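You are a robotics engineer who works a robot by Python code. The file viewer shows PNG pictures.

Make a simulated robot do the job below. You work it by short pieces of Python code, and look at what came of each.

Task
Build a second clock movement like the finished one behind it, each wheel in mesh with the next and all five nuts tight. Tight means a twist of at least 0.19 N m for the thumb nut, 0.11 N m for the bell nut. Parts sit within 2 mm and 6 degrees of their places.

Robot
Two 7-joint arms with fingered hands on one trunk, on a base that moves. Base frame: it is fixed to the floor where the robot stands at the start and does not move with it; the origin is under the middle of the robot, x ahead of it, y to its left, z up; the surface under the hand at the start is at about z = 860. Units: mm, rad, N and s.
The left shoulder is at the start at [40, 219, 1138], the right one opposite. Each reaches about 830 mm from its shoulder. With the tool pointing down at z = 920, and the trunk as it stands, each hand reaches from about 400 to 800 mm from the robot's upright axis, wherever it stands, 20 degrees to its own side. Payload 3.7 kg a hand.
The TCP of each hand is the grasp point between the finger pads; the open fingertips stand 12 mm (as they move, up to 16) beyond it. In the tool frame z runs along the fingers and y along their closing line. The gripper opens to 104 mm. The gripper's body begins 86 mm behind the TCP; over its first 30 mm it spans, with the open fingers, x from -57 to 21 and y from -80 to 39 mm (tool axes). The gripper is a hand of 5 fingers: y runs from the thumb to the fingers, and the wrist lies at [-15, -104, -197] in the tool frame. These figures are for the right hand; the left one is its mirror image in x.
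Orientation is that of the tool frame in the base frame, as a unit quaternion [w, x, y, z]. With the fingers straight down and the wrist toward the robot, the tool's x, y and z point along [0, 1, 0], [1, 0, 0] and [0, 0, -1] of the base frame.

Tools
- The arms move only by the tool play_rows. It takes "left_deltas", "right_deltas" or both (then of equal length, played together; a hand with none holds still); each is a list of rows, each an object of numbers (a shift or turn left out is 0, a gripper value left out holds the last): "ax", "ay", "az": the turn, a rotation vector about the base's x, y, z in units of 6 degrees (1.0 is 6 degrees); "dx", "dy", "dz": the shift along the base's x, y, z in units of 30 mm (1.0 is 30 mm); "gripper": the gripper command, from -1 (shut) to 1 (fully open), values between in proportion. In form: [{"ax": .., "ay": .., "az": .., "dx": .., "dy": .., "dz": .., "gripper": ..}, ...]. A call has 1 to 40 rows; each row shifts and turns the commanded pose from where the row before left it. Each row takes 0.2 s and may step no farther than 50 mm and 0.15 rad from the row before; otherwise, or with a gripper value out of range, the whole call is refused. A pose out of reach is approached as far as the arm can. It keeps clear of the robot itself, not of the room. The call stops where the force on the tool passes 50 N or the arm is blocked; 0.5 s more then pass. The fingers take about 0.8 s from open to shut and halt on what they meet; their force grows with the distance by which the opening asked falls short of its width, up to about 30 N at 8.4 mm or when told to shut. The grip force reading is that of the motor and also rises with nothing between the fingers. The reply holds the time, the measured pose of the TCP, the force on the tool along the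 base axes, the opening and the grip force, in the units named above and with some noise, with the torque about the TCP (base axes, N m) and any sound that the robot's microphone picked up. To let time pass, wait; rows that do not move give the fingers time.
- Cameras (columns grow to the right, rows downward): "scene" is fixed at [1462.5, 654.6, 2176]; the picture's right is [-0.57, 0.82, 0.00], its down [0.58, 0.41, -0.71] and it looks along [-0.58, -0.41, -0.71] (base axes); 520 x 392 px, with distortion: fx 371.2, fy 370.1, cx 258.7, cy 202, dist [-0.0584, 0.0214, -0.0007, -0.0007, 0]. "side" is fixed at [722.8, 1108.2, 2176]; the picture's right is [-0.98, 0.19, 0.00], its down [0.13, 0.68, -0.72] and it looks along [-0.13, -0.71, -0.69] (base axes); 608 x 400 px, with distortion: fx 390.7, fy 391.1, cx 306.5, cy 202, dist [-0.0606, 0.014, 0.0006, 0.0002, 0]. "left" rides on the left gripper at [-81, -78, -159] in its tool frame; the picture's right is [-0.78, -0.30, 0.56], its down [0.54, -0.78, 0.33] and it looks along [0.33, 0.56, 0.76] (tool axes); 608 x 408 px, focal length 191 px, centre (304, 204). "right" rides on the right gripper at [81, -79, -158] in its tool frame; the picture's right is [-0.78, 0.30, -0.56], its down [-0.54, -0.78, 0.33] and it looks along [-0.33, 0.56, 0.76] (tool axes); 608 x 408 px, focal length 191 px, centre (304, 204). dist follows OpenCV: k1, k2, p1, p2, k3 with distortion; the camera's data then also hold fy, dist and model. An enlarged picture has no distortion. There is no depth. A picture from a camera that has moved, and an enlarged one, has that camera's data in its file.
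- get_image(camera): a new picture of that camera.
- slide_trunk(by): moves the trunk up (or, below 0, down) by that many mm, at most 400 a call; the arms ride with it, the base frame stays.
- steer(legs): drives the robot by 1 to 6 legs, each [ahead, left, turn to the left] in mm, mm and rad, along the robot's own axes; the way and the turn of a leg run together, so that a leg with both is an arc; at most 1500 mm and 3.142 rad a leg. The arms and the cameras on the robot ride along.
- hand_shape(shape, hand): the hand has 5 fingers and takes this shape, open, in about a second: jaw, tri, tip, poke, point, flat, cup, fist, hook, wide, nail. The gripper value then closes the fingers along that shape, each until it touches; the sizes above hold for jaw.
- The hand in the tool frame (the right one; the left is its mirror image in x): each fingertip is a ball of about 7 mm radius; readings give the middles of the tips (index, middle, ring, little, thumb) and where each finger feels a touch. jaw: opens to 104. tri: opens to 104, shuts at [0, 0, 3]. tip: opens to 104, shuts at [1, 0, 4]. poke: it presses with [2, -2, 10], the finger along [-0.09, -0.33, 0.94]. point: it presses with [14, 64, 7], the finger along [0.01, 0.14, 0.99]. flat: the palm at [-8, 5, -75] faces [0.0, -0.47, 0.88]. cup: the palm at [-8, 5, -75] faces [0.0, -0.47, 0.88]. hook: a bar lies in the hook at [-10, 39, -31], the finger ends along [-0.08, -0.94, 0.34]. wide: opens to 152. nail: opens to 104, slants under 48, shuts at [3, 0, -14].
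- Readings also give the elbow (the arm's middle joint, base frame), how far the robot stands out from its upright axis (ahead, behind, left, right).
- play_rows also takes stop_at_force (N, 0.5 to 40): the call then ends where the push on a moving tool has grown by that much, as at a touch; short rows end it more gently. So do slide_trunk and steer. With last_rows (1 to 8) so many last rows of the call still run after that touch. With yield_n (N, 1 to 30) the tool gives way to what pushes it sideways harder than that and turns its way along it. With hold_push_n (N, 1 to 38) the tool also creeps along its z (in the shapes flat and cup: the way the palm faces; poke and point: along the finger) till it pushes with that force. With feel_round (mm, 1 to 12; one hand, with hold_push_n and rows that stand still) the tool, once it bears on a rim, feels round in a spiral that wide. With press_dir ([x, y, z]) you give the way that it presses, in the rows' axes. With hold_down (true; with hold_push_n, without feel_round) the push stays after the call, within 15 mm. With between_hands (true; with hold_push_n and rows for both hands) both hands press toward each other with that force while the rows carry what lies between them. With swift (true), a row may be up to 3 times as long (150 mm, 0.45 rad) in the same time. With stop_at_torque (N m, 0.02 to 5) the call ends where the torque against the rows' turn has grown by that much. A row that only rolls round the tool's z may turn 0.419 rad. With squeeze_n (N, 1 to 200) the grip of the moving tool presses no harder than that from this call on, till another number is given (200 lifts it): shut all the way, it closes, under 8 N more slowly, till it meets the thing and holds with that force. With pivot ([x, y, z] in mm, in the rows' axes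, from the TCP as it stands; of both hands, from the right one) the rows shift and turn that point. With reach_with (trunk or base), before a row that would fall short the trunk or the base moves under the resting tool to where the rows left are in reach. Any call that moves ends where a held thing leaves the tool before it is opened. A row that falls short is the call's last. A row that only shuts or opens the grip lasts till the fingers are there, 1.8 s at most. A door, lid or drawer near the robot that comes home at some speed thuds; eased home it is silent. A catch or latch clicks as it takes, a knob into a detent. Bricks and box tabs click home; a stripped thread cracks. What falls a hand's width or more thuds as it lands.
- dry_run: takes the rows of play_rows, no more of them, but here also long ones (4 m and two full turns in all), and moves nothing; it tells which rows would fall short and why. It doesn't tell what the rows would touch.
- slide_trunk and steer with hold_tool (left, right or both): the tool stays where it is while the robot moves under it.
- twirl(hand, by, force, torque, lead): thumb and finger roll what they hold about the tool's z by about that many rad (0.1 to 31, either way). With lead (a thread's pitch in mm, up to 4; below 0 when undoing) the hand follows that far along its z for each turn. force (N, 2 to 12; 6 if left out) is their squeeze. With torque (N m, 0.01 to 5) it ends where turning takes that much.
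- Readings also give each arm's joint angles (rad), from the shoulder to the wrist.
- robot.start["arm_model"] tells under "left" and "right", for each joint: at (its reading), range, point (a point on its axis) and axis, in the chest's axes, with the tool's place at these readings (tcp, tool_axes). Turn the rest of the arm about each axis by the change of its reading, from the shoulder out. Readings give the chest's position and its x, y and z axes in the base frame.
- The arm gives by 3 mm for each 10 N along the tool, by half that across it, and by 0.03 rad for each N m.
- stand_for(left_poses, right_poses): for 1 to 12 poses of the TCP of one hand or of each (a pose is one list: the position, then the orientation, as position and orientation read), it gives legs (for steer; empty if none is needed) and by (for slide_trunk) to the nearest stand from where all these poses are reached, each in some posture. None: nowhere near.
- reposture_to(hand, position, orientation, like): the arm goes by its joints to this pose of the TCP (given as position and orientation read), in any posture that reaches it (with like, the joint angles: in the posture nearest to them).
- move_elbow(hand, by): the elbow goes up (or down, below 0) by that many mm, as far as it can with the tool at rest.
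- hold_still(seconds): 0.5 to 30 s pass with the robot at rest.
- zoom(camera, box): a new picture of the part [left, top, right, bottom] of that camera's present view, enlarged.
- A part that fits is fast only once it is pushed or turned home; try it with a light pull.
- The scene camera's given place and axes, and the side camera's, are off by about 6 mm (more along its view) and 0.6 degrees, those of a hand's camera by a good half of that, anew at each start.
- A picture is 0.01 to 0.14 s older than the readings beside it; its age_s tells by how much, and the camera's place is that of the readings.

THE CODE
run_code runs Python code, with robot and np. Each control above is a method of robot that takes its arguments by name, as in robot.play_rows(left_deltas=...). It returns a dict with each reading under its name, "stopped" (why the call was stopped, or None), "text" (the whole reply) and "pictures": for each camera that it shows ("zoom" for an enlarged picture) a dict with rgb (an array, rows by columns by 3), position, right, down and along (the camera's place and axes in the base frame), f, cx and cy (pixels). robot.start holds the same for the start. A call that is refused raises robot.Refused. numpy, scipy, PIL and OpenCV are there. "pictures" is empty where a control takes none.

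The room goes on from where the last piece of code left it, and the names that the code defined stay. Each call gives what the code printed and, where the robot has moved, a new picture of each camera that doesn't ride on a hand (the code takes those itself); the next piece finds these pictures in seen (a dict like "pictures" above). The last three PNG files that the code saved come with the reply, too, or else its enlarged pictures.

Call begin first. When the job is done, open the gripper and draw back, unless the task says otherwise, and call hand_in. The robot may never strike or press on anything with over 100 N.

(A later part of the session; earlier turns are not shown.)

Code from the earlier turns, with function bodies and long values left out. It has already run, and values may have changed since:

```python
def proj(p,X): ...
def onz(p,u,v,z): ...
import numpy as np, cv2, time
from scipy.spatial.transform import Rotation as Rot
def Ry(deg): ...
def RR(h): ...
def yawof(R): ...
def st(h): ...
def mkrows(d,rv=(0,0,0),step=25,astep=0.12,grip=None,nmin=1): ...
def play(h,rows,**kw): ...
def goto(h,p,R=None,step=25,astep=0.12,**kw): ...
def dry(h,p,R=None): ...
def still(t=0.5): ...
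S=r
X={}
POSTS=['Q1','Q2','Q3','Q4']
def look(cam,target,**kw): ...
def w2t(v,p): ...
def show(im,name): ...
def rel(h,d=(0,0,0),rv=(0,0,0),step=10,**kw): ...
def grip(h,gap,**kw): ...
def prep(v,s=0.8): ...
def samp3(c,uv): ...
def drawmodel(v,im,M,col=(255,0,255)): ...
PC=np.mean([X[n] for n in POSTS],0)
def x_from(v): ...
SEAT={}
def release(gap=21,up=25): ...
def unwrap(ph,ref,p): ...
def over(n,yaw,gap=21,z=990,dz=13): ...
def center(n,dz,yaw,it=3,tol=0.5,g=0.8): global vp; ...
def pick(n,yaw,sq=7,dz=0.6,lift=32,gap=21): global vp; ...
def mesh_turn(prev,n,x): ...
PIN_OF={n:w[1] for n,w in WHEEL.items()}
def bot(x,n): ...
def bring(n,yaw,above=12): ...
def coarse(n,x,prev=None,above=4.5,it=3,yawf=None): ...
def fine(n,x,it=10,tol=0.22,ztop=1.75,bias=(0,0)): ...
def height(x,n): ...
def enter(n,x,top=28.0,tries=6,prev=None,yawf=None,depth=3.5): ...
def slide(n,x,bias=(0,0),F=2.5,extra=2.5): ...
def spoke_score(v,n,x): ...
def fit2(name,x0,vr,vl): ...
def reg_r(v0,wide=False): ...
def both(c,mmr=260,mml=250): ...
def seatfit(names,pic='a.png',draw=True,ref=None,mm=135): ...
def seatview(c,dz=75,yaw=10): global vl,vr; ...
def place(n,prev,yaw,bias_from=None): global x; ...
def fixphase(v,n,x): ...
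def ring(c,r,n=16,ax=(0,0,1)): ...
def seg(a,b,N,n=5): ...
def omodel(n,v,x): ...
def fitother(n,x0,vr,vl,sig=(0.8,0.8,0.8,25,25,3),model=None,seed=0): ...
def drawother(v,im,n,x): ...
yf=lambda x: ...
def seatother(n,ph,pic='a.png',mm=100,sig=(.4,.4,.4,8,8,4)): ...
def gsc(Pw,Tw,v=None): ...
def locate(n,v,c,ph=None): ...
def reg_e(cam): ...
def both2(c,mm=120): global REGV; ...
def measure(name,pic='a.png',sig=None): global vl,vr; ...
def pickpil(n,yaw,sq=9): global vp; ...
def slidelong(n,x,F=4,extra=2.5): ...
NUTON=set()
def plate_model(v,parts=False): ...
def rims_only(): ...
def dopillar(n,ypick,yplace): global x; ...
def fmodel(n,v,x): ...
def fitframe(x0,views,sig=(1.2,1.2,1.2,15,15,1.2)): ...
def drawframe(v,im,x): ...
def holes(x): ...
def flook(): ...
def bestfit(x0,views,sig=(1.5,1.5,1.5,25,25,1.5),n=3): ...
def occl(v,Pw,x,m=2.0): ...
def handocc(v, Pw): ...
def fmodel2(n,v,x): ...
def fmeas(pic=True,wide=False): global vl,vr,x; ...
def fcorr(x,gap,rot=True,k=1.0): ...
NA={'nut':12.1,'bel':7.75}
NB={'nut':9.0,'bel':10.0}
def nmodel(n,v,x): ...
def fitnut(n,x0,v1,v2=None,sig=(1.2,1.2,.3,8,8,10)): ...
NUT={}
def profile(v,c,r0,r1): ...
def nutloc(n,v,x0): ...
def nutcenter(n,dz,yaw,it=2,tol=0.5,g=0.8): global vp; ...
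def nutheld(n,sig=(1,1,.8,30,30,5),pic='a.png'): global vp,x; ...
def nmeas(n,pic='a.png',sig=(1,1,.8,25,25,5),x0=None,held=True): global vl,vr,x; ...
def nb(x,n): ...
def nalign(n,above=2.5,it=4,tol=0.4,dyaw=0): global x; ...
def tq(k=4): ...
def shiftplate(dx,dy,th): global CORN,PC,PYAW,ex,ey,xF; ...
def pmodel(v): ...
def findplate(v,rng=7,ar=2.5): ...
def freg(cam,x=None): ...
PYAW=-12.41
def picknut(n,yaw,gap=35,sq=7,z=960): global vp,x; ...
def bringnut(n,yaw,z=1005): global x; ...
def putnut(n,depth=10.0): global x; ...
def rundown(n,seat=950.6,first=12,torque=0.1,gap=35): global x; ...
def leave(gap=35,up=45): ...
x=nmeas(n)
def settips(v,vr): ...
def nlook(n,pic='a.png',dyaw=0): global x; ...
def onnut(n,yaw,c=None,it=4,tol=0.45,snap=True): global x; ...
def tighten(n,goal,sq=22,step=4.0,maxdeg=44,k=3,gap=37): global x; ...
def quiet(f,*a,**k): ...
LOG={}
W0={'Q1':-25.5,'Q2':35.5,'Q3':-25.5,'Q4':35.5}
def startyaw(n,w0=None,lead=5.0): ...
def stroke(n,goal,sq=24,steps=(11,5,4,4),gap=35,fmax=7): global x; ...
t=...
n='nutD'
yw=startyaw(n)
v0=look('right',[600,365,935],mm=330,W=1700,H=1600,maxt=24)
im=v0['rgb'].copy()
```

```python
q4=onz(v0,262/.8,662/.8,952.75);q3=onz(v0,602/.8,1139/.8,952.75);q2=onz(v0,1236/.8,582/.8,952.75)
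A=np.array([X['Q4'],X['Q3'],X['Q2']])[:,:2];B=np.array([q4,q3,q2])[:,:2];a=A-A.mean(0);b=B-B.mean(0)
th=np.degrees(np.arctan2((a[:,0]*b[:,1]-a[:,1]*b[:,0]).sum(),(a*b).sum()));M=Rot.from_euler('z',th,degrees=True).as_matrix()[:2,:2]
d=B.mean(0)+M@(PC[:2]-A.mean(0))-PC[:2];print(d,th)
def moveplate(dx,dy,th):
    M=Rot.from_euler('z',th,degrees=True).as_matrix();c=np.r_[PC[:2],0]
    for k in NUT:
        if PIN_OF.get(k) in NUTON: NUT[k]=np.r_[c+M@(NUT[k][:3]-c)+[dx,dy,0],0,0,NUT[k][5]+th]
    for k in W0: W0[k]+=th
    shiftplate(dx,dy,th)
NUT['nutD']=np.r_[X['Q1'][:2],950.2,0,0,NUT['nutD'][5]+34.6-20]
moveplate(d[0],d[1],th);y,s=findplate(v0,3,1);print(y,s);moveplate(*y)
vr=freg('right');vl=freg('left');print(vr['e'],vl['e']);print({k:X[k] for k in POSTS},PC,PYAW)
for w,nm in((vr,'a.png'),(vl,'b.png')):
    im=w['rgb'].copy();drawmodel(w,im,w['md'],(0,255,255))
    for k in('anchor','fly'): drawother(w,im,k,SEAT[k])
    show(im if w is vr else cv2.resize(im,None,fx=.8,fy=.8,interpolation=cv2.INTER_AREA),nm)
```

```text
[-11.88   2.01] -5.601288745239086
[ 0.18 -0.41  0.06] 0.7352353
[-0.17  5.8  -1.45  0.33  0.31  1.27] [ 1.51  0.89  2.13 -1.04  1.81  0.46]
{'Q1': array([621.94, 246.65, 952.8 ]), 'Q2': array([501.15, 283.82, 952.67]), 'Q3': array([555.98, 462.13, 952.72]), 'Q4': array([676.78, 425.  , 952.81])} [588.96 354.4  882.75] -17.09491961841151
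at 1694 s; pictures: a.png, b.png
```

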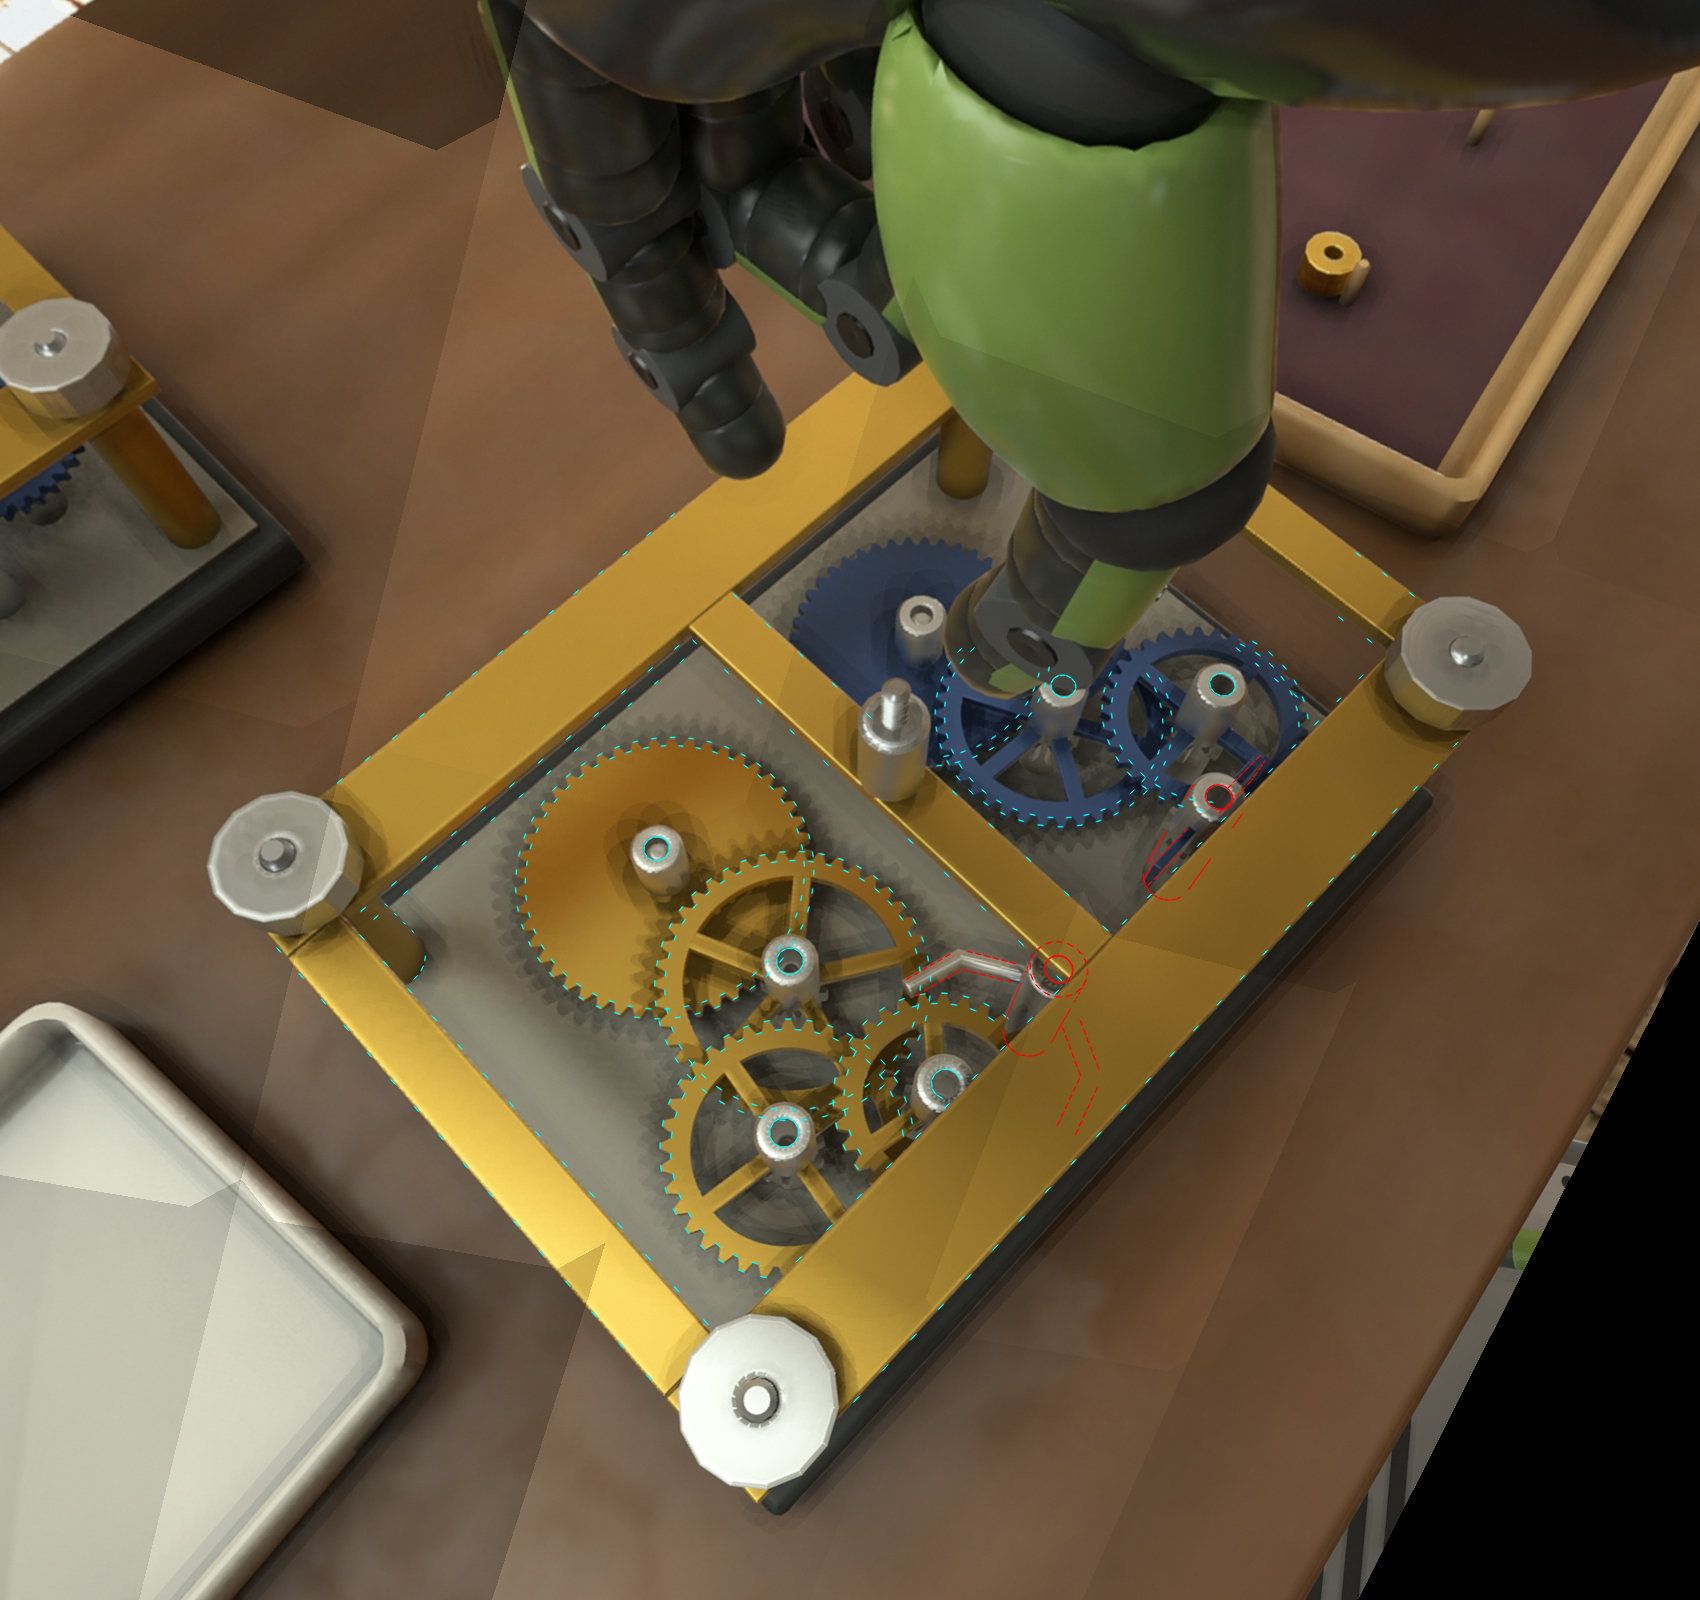

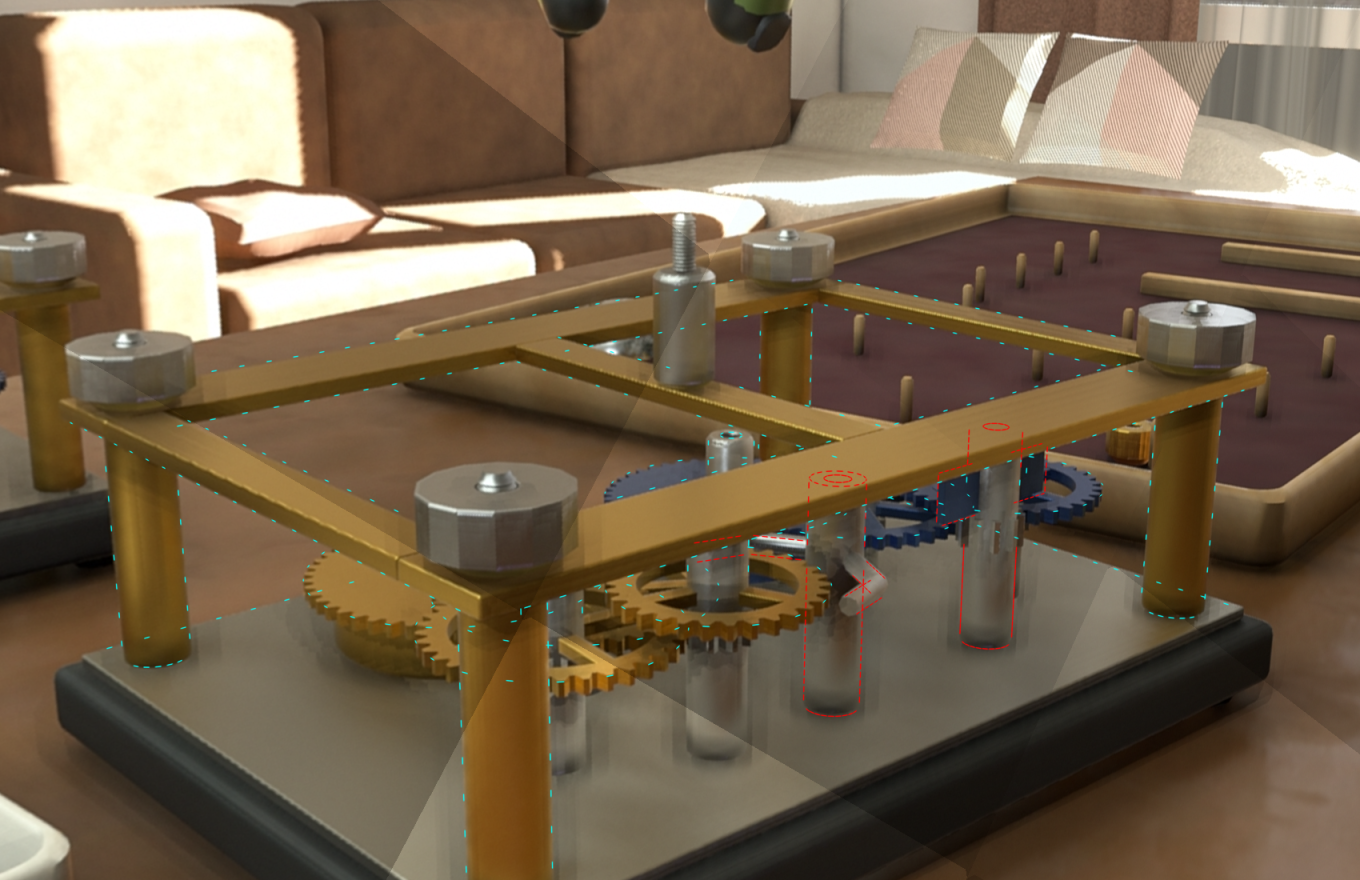

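```python
code='''
def short(n,deg=19,sq=24,gap=35,astep=0.045):
    global x
    a0=NUT[n][5];piv=NUT[n][:3]-vr['pt'];y0=yawof(RR('right'))
    r=grip('right',0,squeeze_n=sq);g0=S['right_finger_gap'];F=np.array(S['right_ft_force'])
    print('  gripped at yaw %.1f gap'%y0,g0,'gf',S['right_finger_force'],'F',F,S.get('right_touch'))
    r=play('right',mkrows([0,0,0],[0,0,-np.radians(deg)],astep=astep),pivot=[float(piv[0]),float(piv[1]),0.0],stop_at_force=7)
    Ts=[r['right_ft_torque'][2]];F=np.array(r['right_ft_force']);tc=r.get('right_touch');g1=r['right_finger_gap']
    for i in range(4):
        q=robot.get_image(camera='side')
        if 'right_ft_torque' in q: Ts.append(q['right_ft_torque'][2]);g1=q['right_finger_gap']
    print('  Tz',Ts,'mean %.3f'%np.mean(Ts),'F',F,'gap',g1,'touch',tc and (tc[0],tc[4]),'t',r['time'],q.get('time'))
    if g1<g0-3.5 or not tc or tc[4] is None or tc[0] is None:
        print('  SLIPPED');grip('right',g1+5);still();st('right');return None
    grip('right',gap);still();x=nlook(n,dyaw=-max(0,deg-12));print('  released; nut turned %.1f'%(x[5]-a0));return float(np.mean(Ts)),x[5]-a0
'''
open('lib30.py','a').write(code);exec(code)
q=robot.get_image(camera='side');print([k for k in q if 'torque' in k or k=='time'])
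n='nutD';exp=NUT[n][5];print('expected (20 deg turned)',exp)
yw=startyaw(n);print(quiet(onnut,n,yw,c=(0.3,-1.0,4),snap=False,it=1));print('nut now',NUT[n][5]-exp,'window',W0['Q1'],'start',startyaw(n))
```

```text
[]
expected (20 deg turned) 81.86525042784191

1.3251955052042772
nut now 3.4604378156601143 window -31.04491961841151 start -38.245740327926555
at 1702 s; pictures: scene, side, a.png
```

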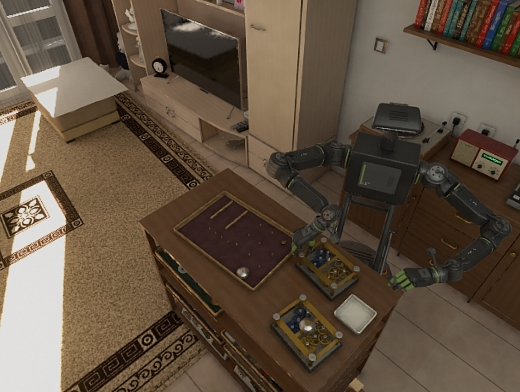

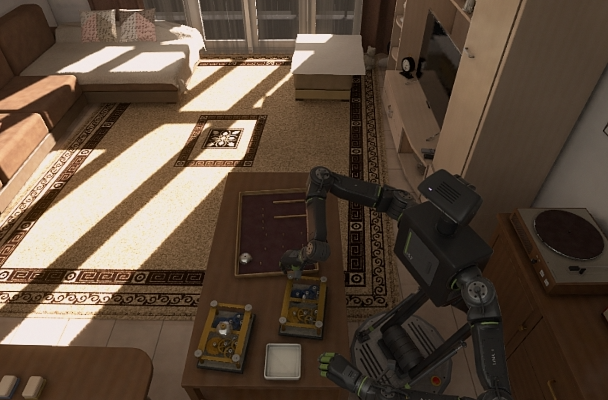

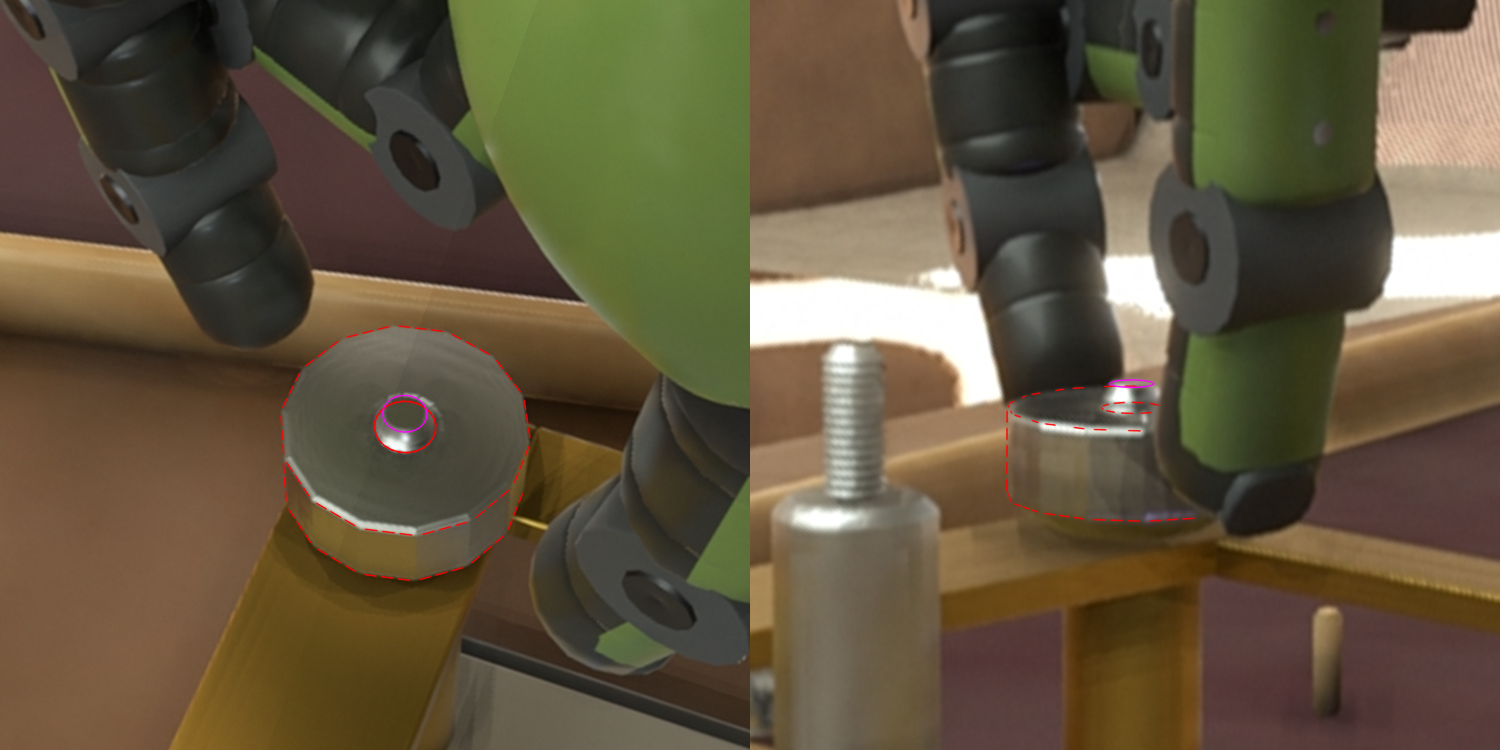

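```python
t=open('lib30.py').read().replace("""    for i in range(4):
        q=robot.get_image(camera='side')
        if 'right_ft_torque' in q: Ts.append(q['right_ft_torque'][2]);g1=q['right_finger_gap']
""","""    q=r
    if g1>g0-3.5 and np.linalg.norm(F[:2])<5:
        q=still(0.5);Ts.append(q['right_ft_torque'][2]);g1=q['right_finger_gap'];tc=q.get('right_touch');F=np.array(q['right_mean force'])
""");open('lib30.py','w').write(t);exec(t)
yw=startyaw(n);print(quiet(onnut,n,yw,c=(0.6,-1.2,-0.7),snap=False));print(w2t(vr,NUT[n][:3]));LOG['Q1c']=quiet(short,n,18)
```

```text
large reg right [ 6.38  7.3  -0.14 -0.72  0.18 -0.98]
0.4609892662515018
[ 0.7  -1.64 -0.59]
  gripped at yaw -38.2 gap 19.0 gf 24.0 F [ 0.3  0.6 -0.4] [[-0.3, 11.6, 2.9], None, None, None, [-0.6, -12.5, 3.0]]
  Tz [0.22, 0.25] mean 0.235 F [ 3.83  2.6  -0.01] gap 18.3 touch ([-0.1, 11.6, 2.8], [-1.7, -12.5, 1.3]) t 1707.2 1707.7
  released; nut turned -4.5
at 1709 s; pictures: scene, side, a.png
```

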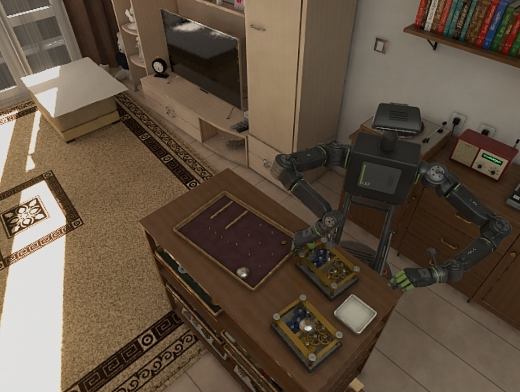

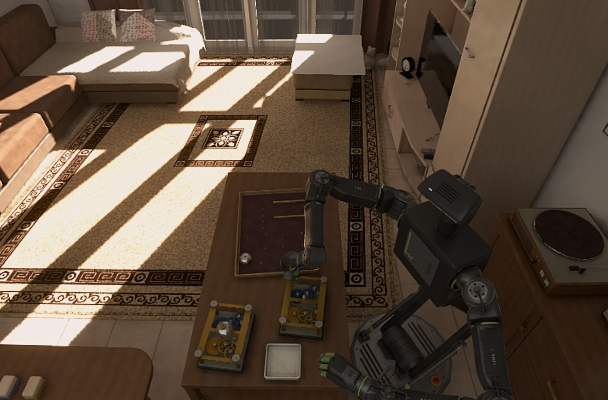

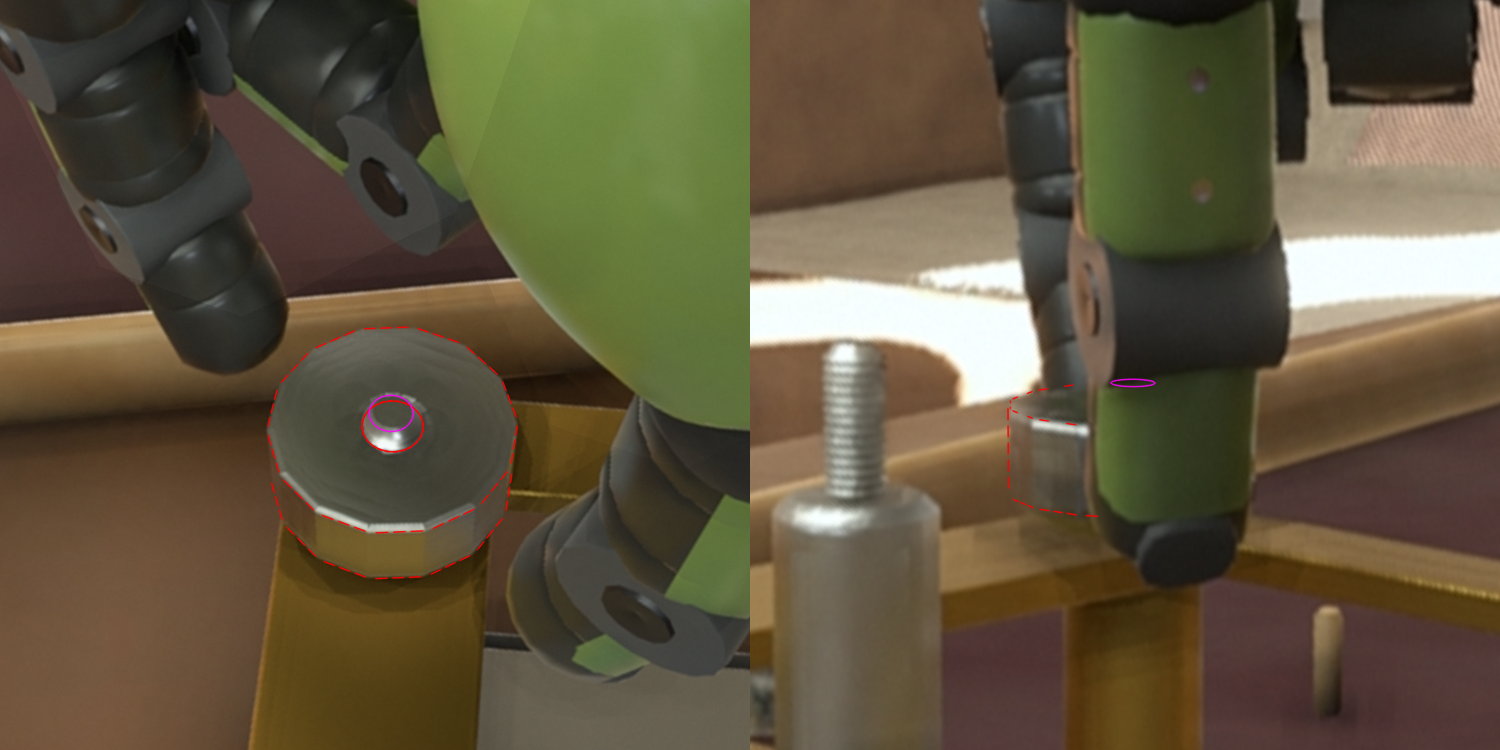

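```python
rel('right',[0,0,1.5],step=.7)
yw=startyaw(n);print(yw,quiet(onnut,n,yw,c=(0.6,-1.2,0.1),snap=False));print(w2t(vr,NUT[n][:3]));LOG['Q1d']=quiet(short,n,19)
if LOG['Q1d']:
    leave(35,up=55);n='nutC';print('Q3 start',startyaw(n),W0['Q3'],dry('right',NUT[n][:3],Ry(startyaw(n)-20)).split('\n')[0])
```

```text
large reg right [ 4.85  7.12 -1.13 -0.51 -0.16  0.7 ]
-17.03414130635261 0.4943216408026941
[ 0.17 -1.26  0.36]
  gripped at yaw -17.4 gap 18.8 gf 24.0 F [0.8 0.1 1. ] [[1.3, 12.0, 3.9], None, None, None, [0.4, -12.8, 2.5]]
  Tz [0.21] mean 0.210 F [ 5.5  2.6 -1.1] gap 17.8 touch ([-0.5, 12.3, 4.3], [-2.6, -13.3, 2.4]) t 1718.2 1718.2
  released; nut turned -1.2
Q3 start -36.60081193995909 -25.5 every row is in reach
at 1725 s; pictures: scene, side, a.png
```

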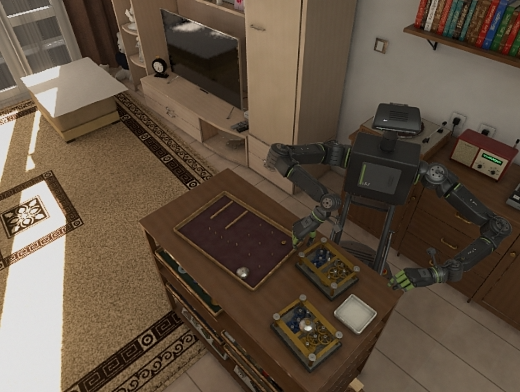

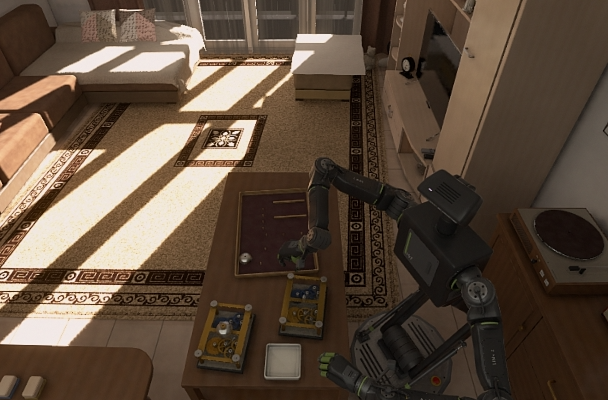

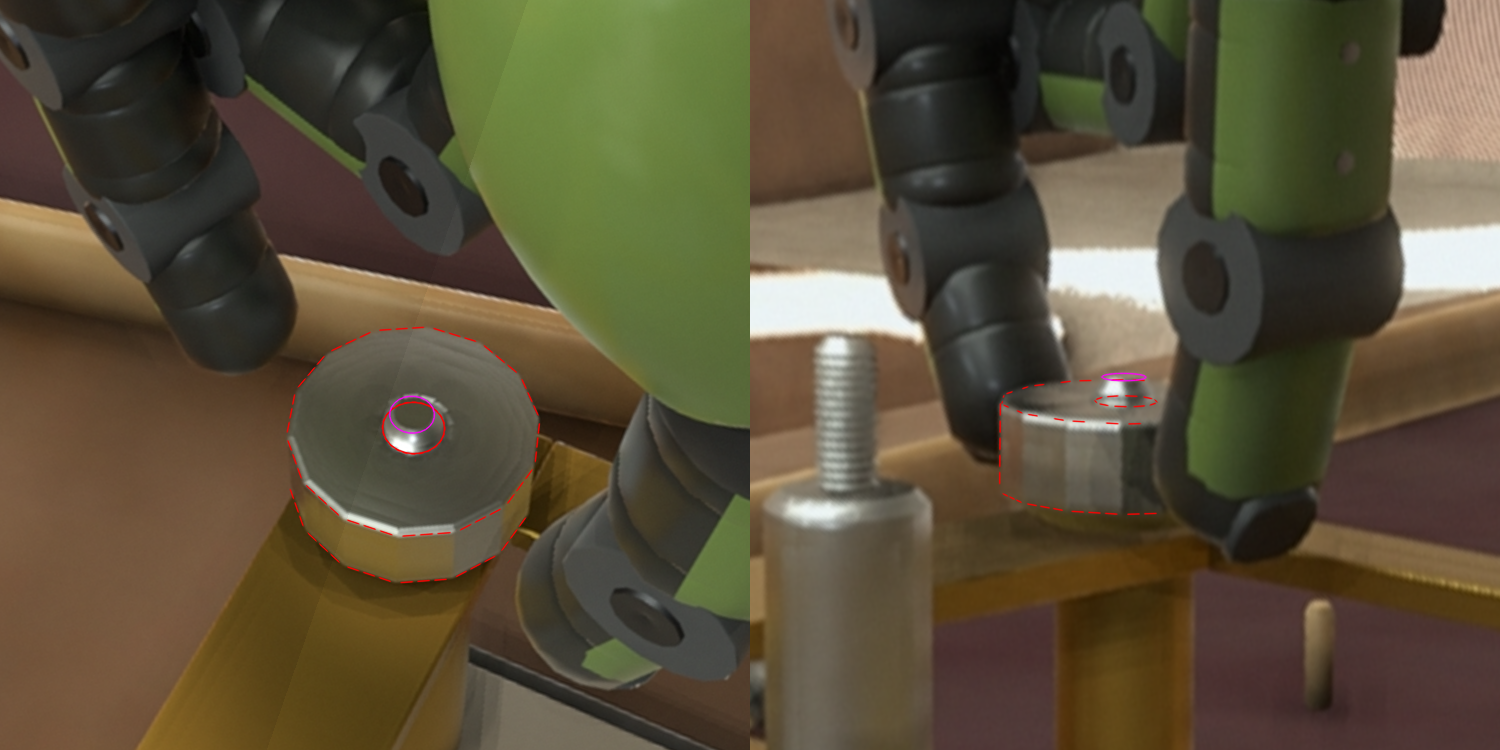

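```python
W0={k:v+(PYAW+11.55) for k,v in {'Q1':-25.5,'Q2':35.5,'Q3':-25.5,'Q4':35.5}.items()}
exp=NUT[n][5];yw=startyaw(n);print(yw,quiet(onnut,n,yw,c=(0.6,-1.2,-0.4),snap=False));print('angle change since',NUT[n][5]-exp,w2t(vr,NUT[n][:3]));LOG['Q3b']=quiet(short,n,19)
```

```text
-36.60081193995909 0.2246234612273856
angle change since -1.090177414409446 [ 0.53 -1.29 -0.59]
  gripped at yaw -36.4 gap 19.0 gf 23.7 F [ 0.  -0.3  0. ] [[-0.4, 11.5, 3.4], None, None, None, [-0.2, -11.7, 2.9]]
STOPPED: stopped in row 8 (right hand): the force on the tool changed by as much as was asked; the commanded pose now lies on the row's line, as far along as the tool got
  >> stopped in row 8 (right hand): the force on the tool changed by as much as was asked; the commanded pose now lies on the row's line, as far along as the tool got
  Tz [0.19, 0.2] mean 0.195 F [0.94 1.66 0.08] gap 18.3 touch ([0.9, 11.9, 3.8], [-2.0, -11.7, 2.3]) t 1738.9 1739.4
  released; nut turned 3.4
at 1741 s; pictures: scene, side, a.png
```

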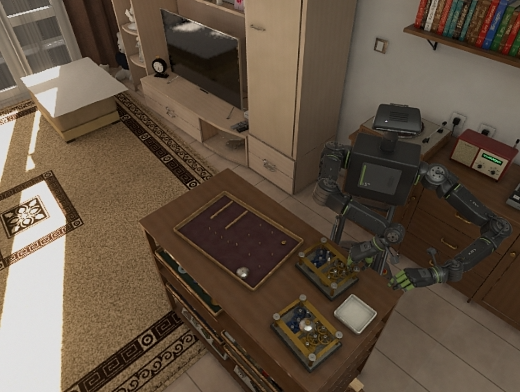

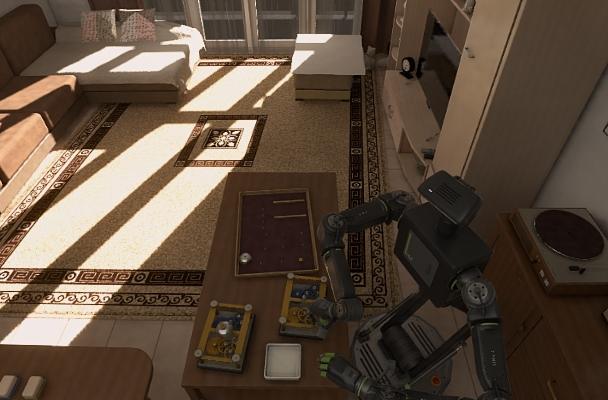

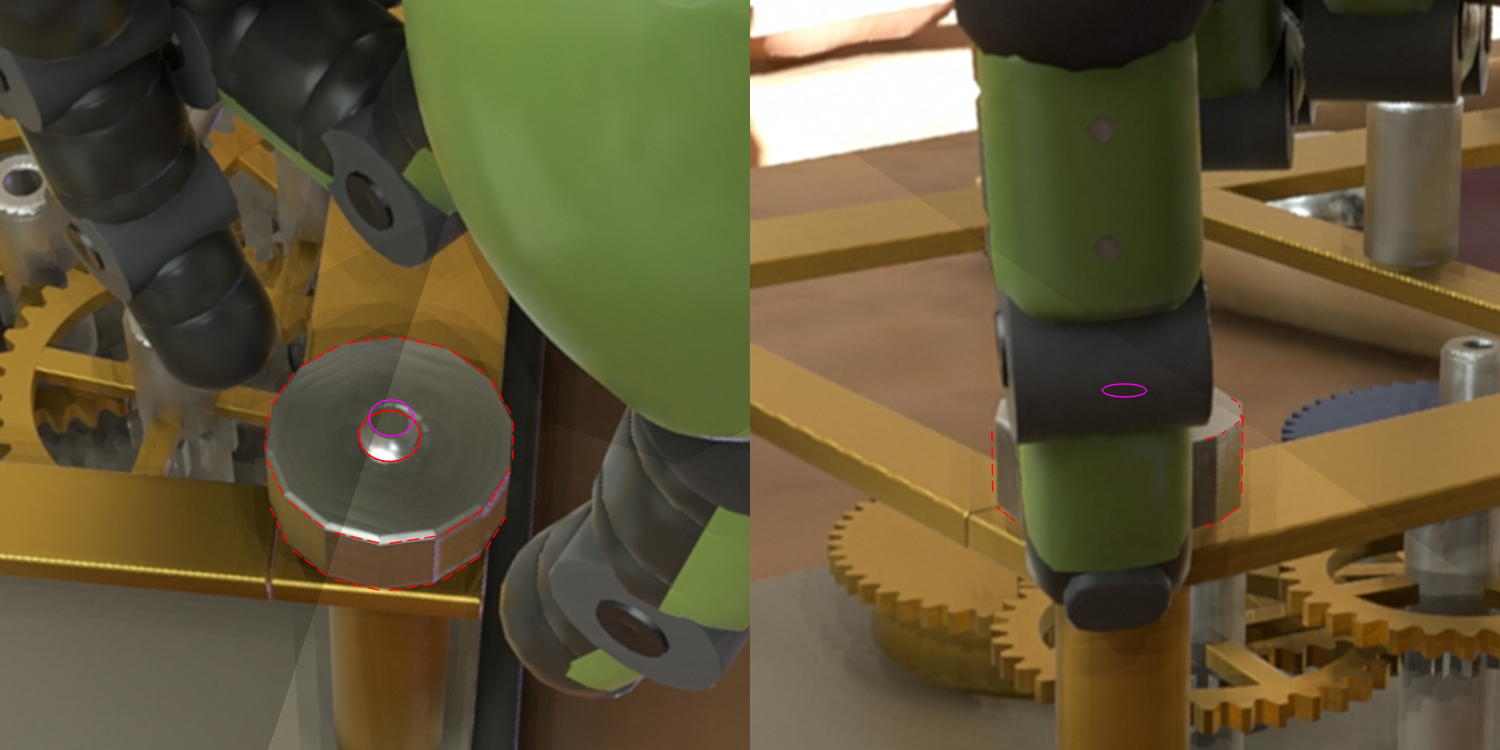

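```python
leave(35,up=40)
NUT[n][5]=exp-1.1
goto('right',NUT[n][:3]+[0,0,40],Ry(35),step=10,astep=0.07);still();x=nlook(n);print('angle change',x[5]-exp)
yw=startyaw(n,38);print(yw,quiet(onnut,n,yw,c=(0.6,-1.2,0.7),snap=False));print('angle change since',NUT[n][5]-exp,w2t(vr,NUT[n][:3]));LOG['Q3c']=quiet(short,n,20)
```

```text
bottom-pin [  0.13   0.05 -14.16] tilt [-0.73  2.58] yaw 61.2 top z 950.55 sc 1.61 in tool [-0.65 -0.43 40.68] F [0.1, 0.04, 0.1] gap 37.1
angle change -0.06507954006004013

40.47696566283802 0.5918863437180809
angle change since 0.2549247715341352 [ 0.41 -1.27  0.14]
  gripped at yaw 40.4 gap 17.8 gf 24.1 F [0.7 1.6 0.5] [[0.0, 12.6, 4.0], None, None, None, [-0.1, -12.7, 2.7]]
  Tz [0.18] mean 0.180 F [ 1.7  5.1 -0.4] gap 16.7 touch ([0.8, 12.5, 4.3], [-3.4, -13.6, 2.1]) t 1764.6 1764.6
  released; nut turned -0.1
at 1767 s; pictures: scene, side, a.png
```

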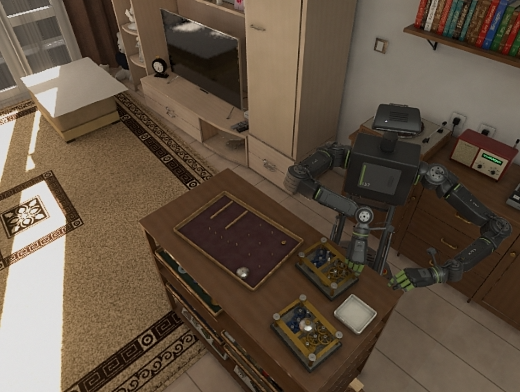

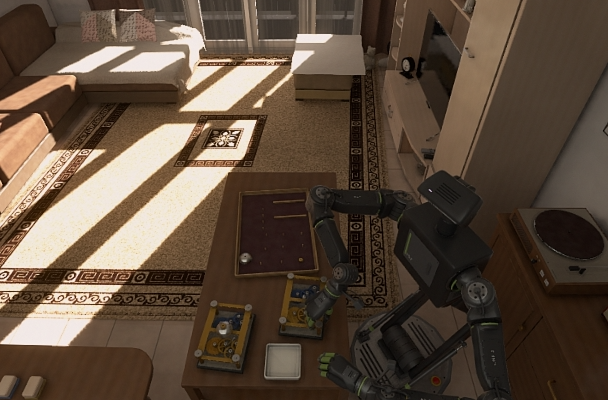

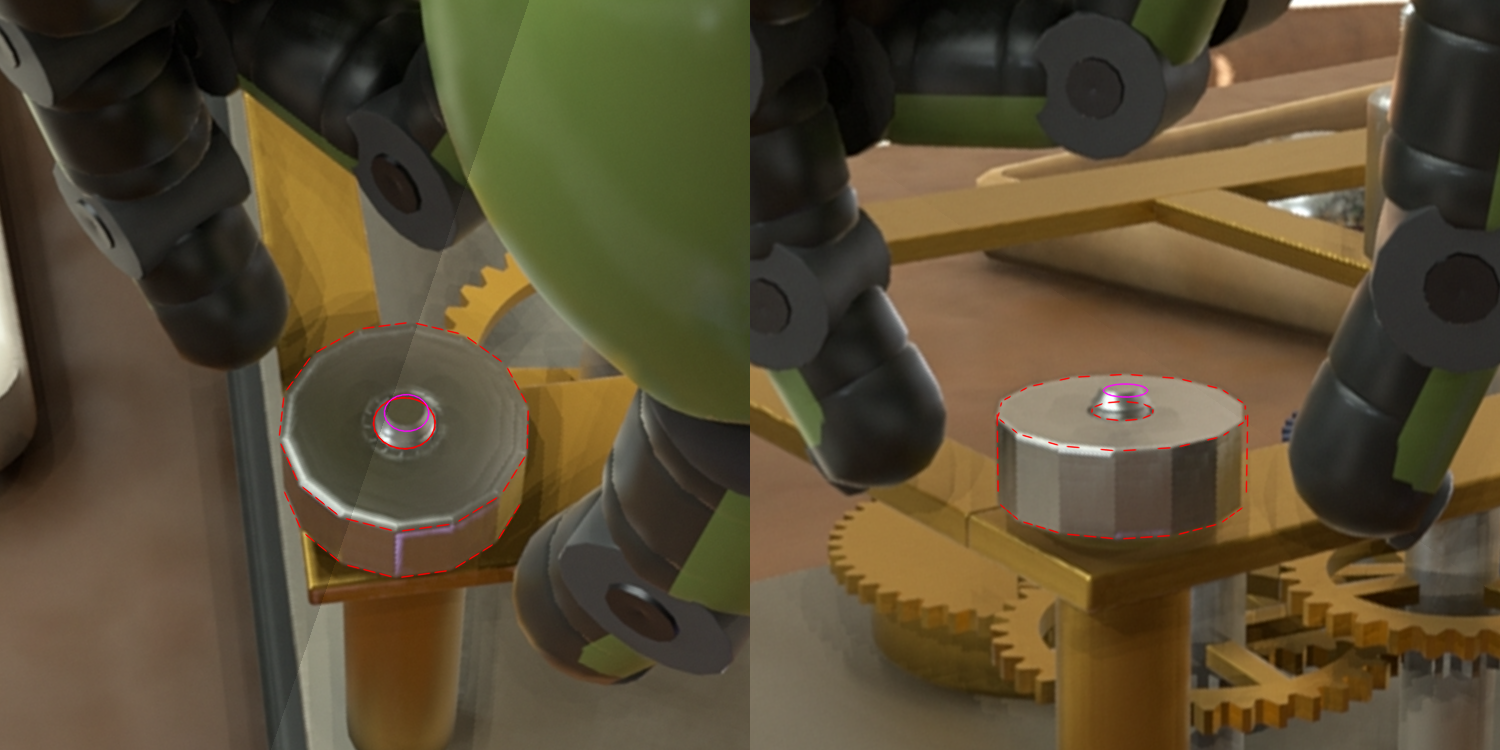

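```python
t=open('lib30.py').read().replace("pivot=[float(piv[0]),float(piv[1]),0.0],stop_at_force=7)\n    Ts","pivot=[float(piv[0]),float(piv[1]),0.0],stop_at_force=9.5)\n    Ts").replace("np.linalg.norm(F[:2])<5:\n        q=still","np.linalg.norm(F[:2])<8:\n        q=still").replace("dyaw=-max(0,deg-12))","dyaw=-max(0,deg-19))").replace("W0={'Q1':-25.5,'Q2':35.5,'Q3':-25.5,'Q4':35.5}","");open('lib30.py','w').write(t);exec(t)
rel('right',[0,0,1.0],step=.7)
yw=startyaw(n,38,lead=7);print(yw,quiet(onnut,n,yw,c=(0.2,-1.2,0.7),snap=False));print(w2t(vr,NUT[n][:3]));LOG['Q3d']=quiet(short,n,27,sq=26)
```

```text
42.64709928958704 0.5643679713963281
[ 0.34 -0.72  0.45]
  gripped at yaw 42.2 gap 18.1 gf 25.7 F [ 0.9 -1.  -0.4] [[0.3, 13.1, 3.9], None, None, None, [0.2, -11.7, 2.8]]
  Tz [0.2, 0.2] mean 0.200 F [0.14 2.27 0.35] gap 16.7 touch ([1.0, 12.0, 4.4], [-2.8, -12.0, 2.6]) t 1777.7 1778.2
  released; nut turned -5.3
at 1780 s; pictures: scene, side, a.png
```

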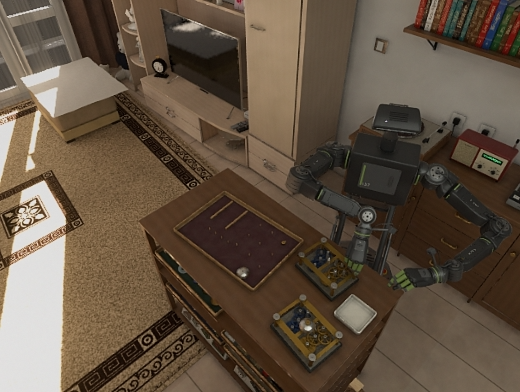

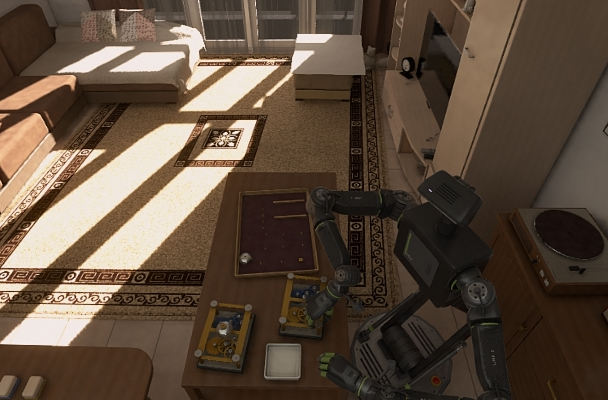

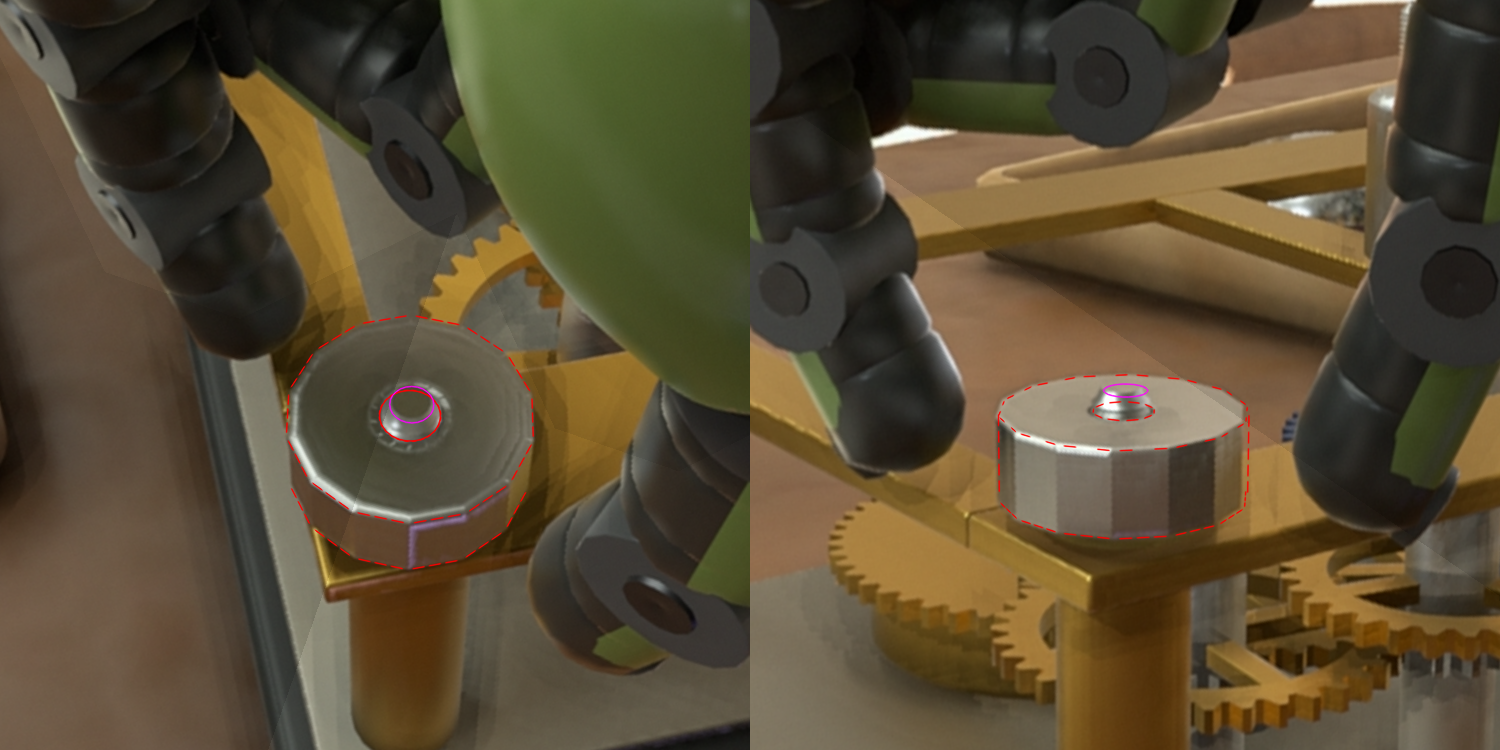

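```python
code='''
def facet(n,v,x):
    """nut angle from the upright facet edges (mod one flat)"""
    k=n[:3];rc=NA[k]/np.cos(np.pi/14);c=prep(v);d=v['position']-x[:3];az=np.arctan2(d[1],d[0]);best=[]
    zz=np.linspace(-1.5,-NB[k]+1.5,8)
    for a in x[5]+np.arange(-12.75,12.8,0.25):
        t=np.radians(a)+np.pi/14+np.arange(14)*np.pi/7;t=t[np.cos(t-az)>0.55];s=0
        f=lambda tt:samp3(c,proj(v,np.array([[x[0]+rc*np.cos(q),x[1]+rc*np.sin(q),x[2]+z] for q in tt for z in zz])))
        g=(f(t+0.025)-f(t-0.025)).reshape(len(t),len(zz),3).mean(1);best.append((np.sqrt(np.linalg.norm(g,axis=1)).mean(),a))
    return max(best)[1],max(best)[0]
_nlook=nlook
def nlook(n,pic='a.png',dyaw=0):
    global x
    x=_nlook(n,pic,dyaw);a,s=facet(n,vl,x)
    if s>2.5: x[5]=a;NUT[n]=x.copy()
    return x
'''
open('lib31.py','w').write(code);exec(code)
print(facet(n,vl,x),x[5],exp)
rel('right',[0,0,1.0],step=.7);still();x=nlook(n)
yw=startyaw(n,38,lead=5);print(yw,quiet(onnut,n,yw,c=(0.2,-1.2,0.5),snap=False));print(w2t(vr,NUT[n][:3]),NUT[n][5]);LOG['Q3e']=quiet(stroke,n,0.238,steps=(12,6,4))
```

```text
(np.float64(57.424120732451414), np.float32(5.9691854)) 59.174120732451414 61.256330917183774
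  bottom-pin [  0.3   -0.52 -14.37] tilt [-0.05 -0.83] yaw 59.2 top z 950.35 sc 1.53 in tool [-0.53 -0.54  3.28] F [-0.41, 0.01, -0.07] gap 35.4

35.48624333913073 0.2940894678738605
[-0.   -1.23  0.29] 58.08328295187691
  gripped at yaw 35.3 gap 20.7 gf 12.1 F [0.66 1.76 0.08] T [0.06 0.01 0.  ] [[0.2, 12.2, 3.5], None, None, None, [-0.7, -13.4, 3.5]]
STOPPED: stopped in row 6 (right hand): the force on the tool changed by as much as was asked; the commanded pose now lies on the row's line, as far along as the tool got
  >> stopped in row 6 (right hand): the force on the tool changed by as much as was asked; the commanded pose now lies on the row's line, as far along as the tool got
  turned 12.0 Tz 0.088 nut 0.0 F [0.16 3.17 0.1 ] gap 18.3 nut in tool [-0.   -1.23  0.29] touch ([1.3, 12.1, 3.8], [-2.1, -12.0, 3.0])
  ABORT
  released; nut turned -1.0
at 1791 s; pictures: scene, side, a.png
```

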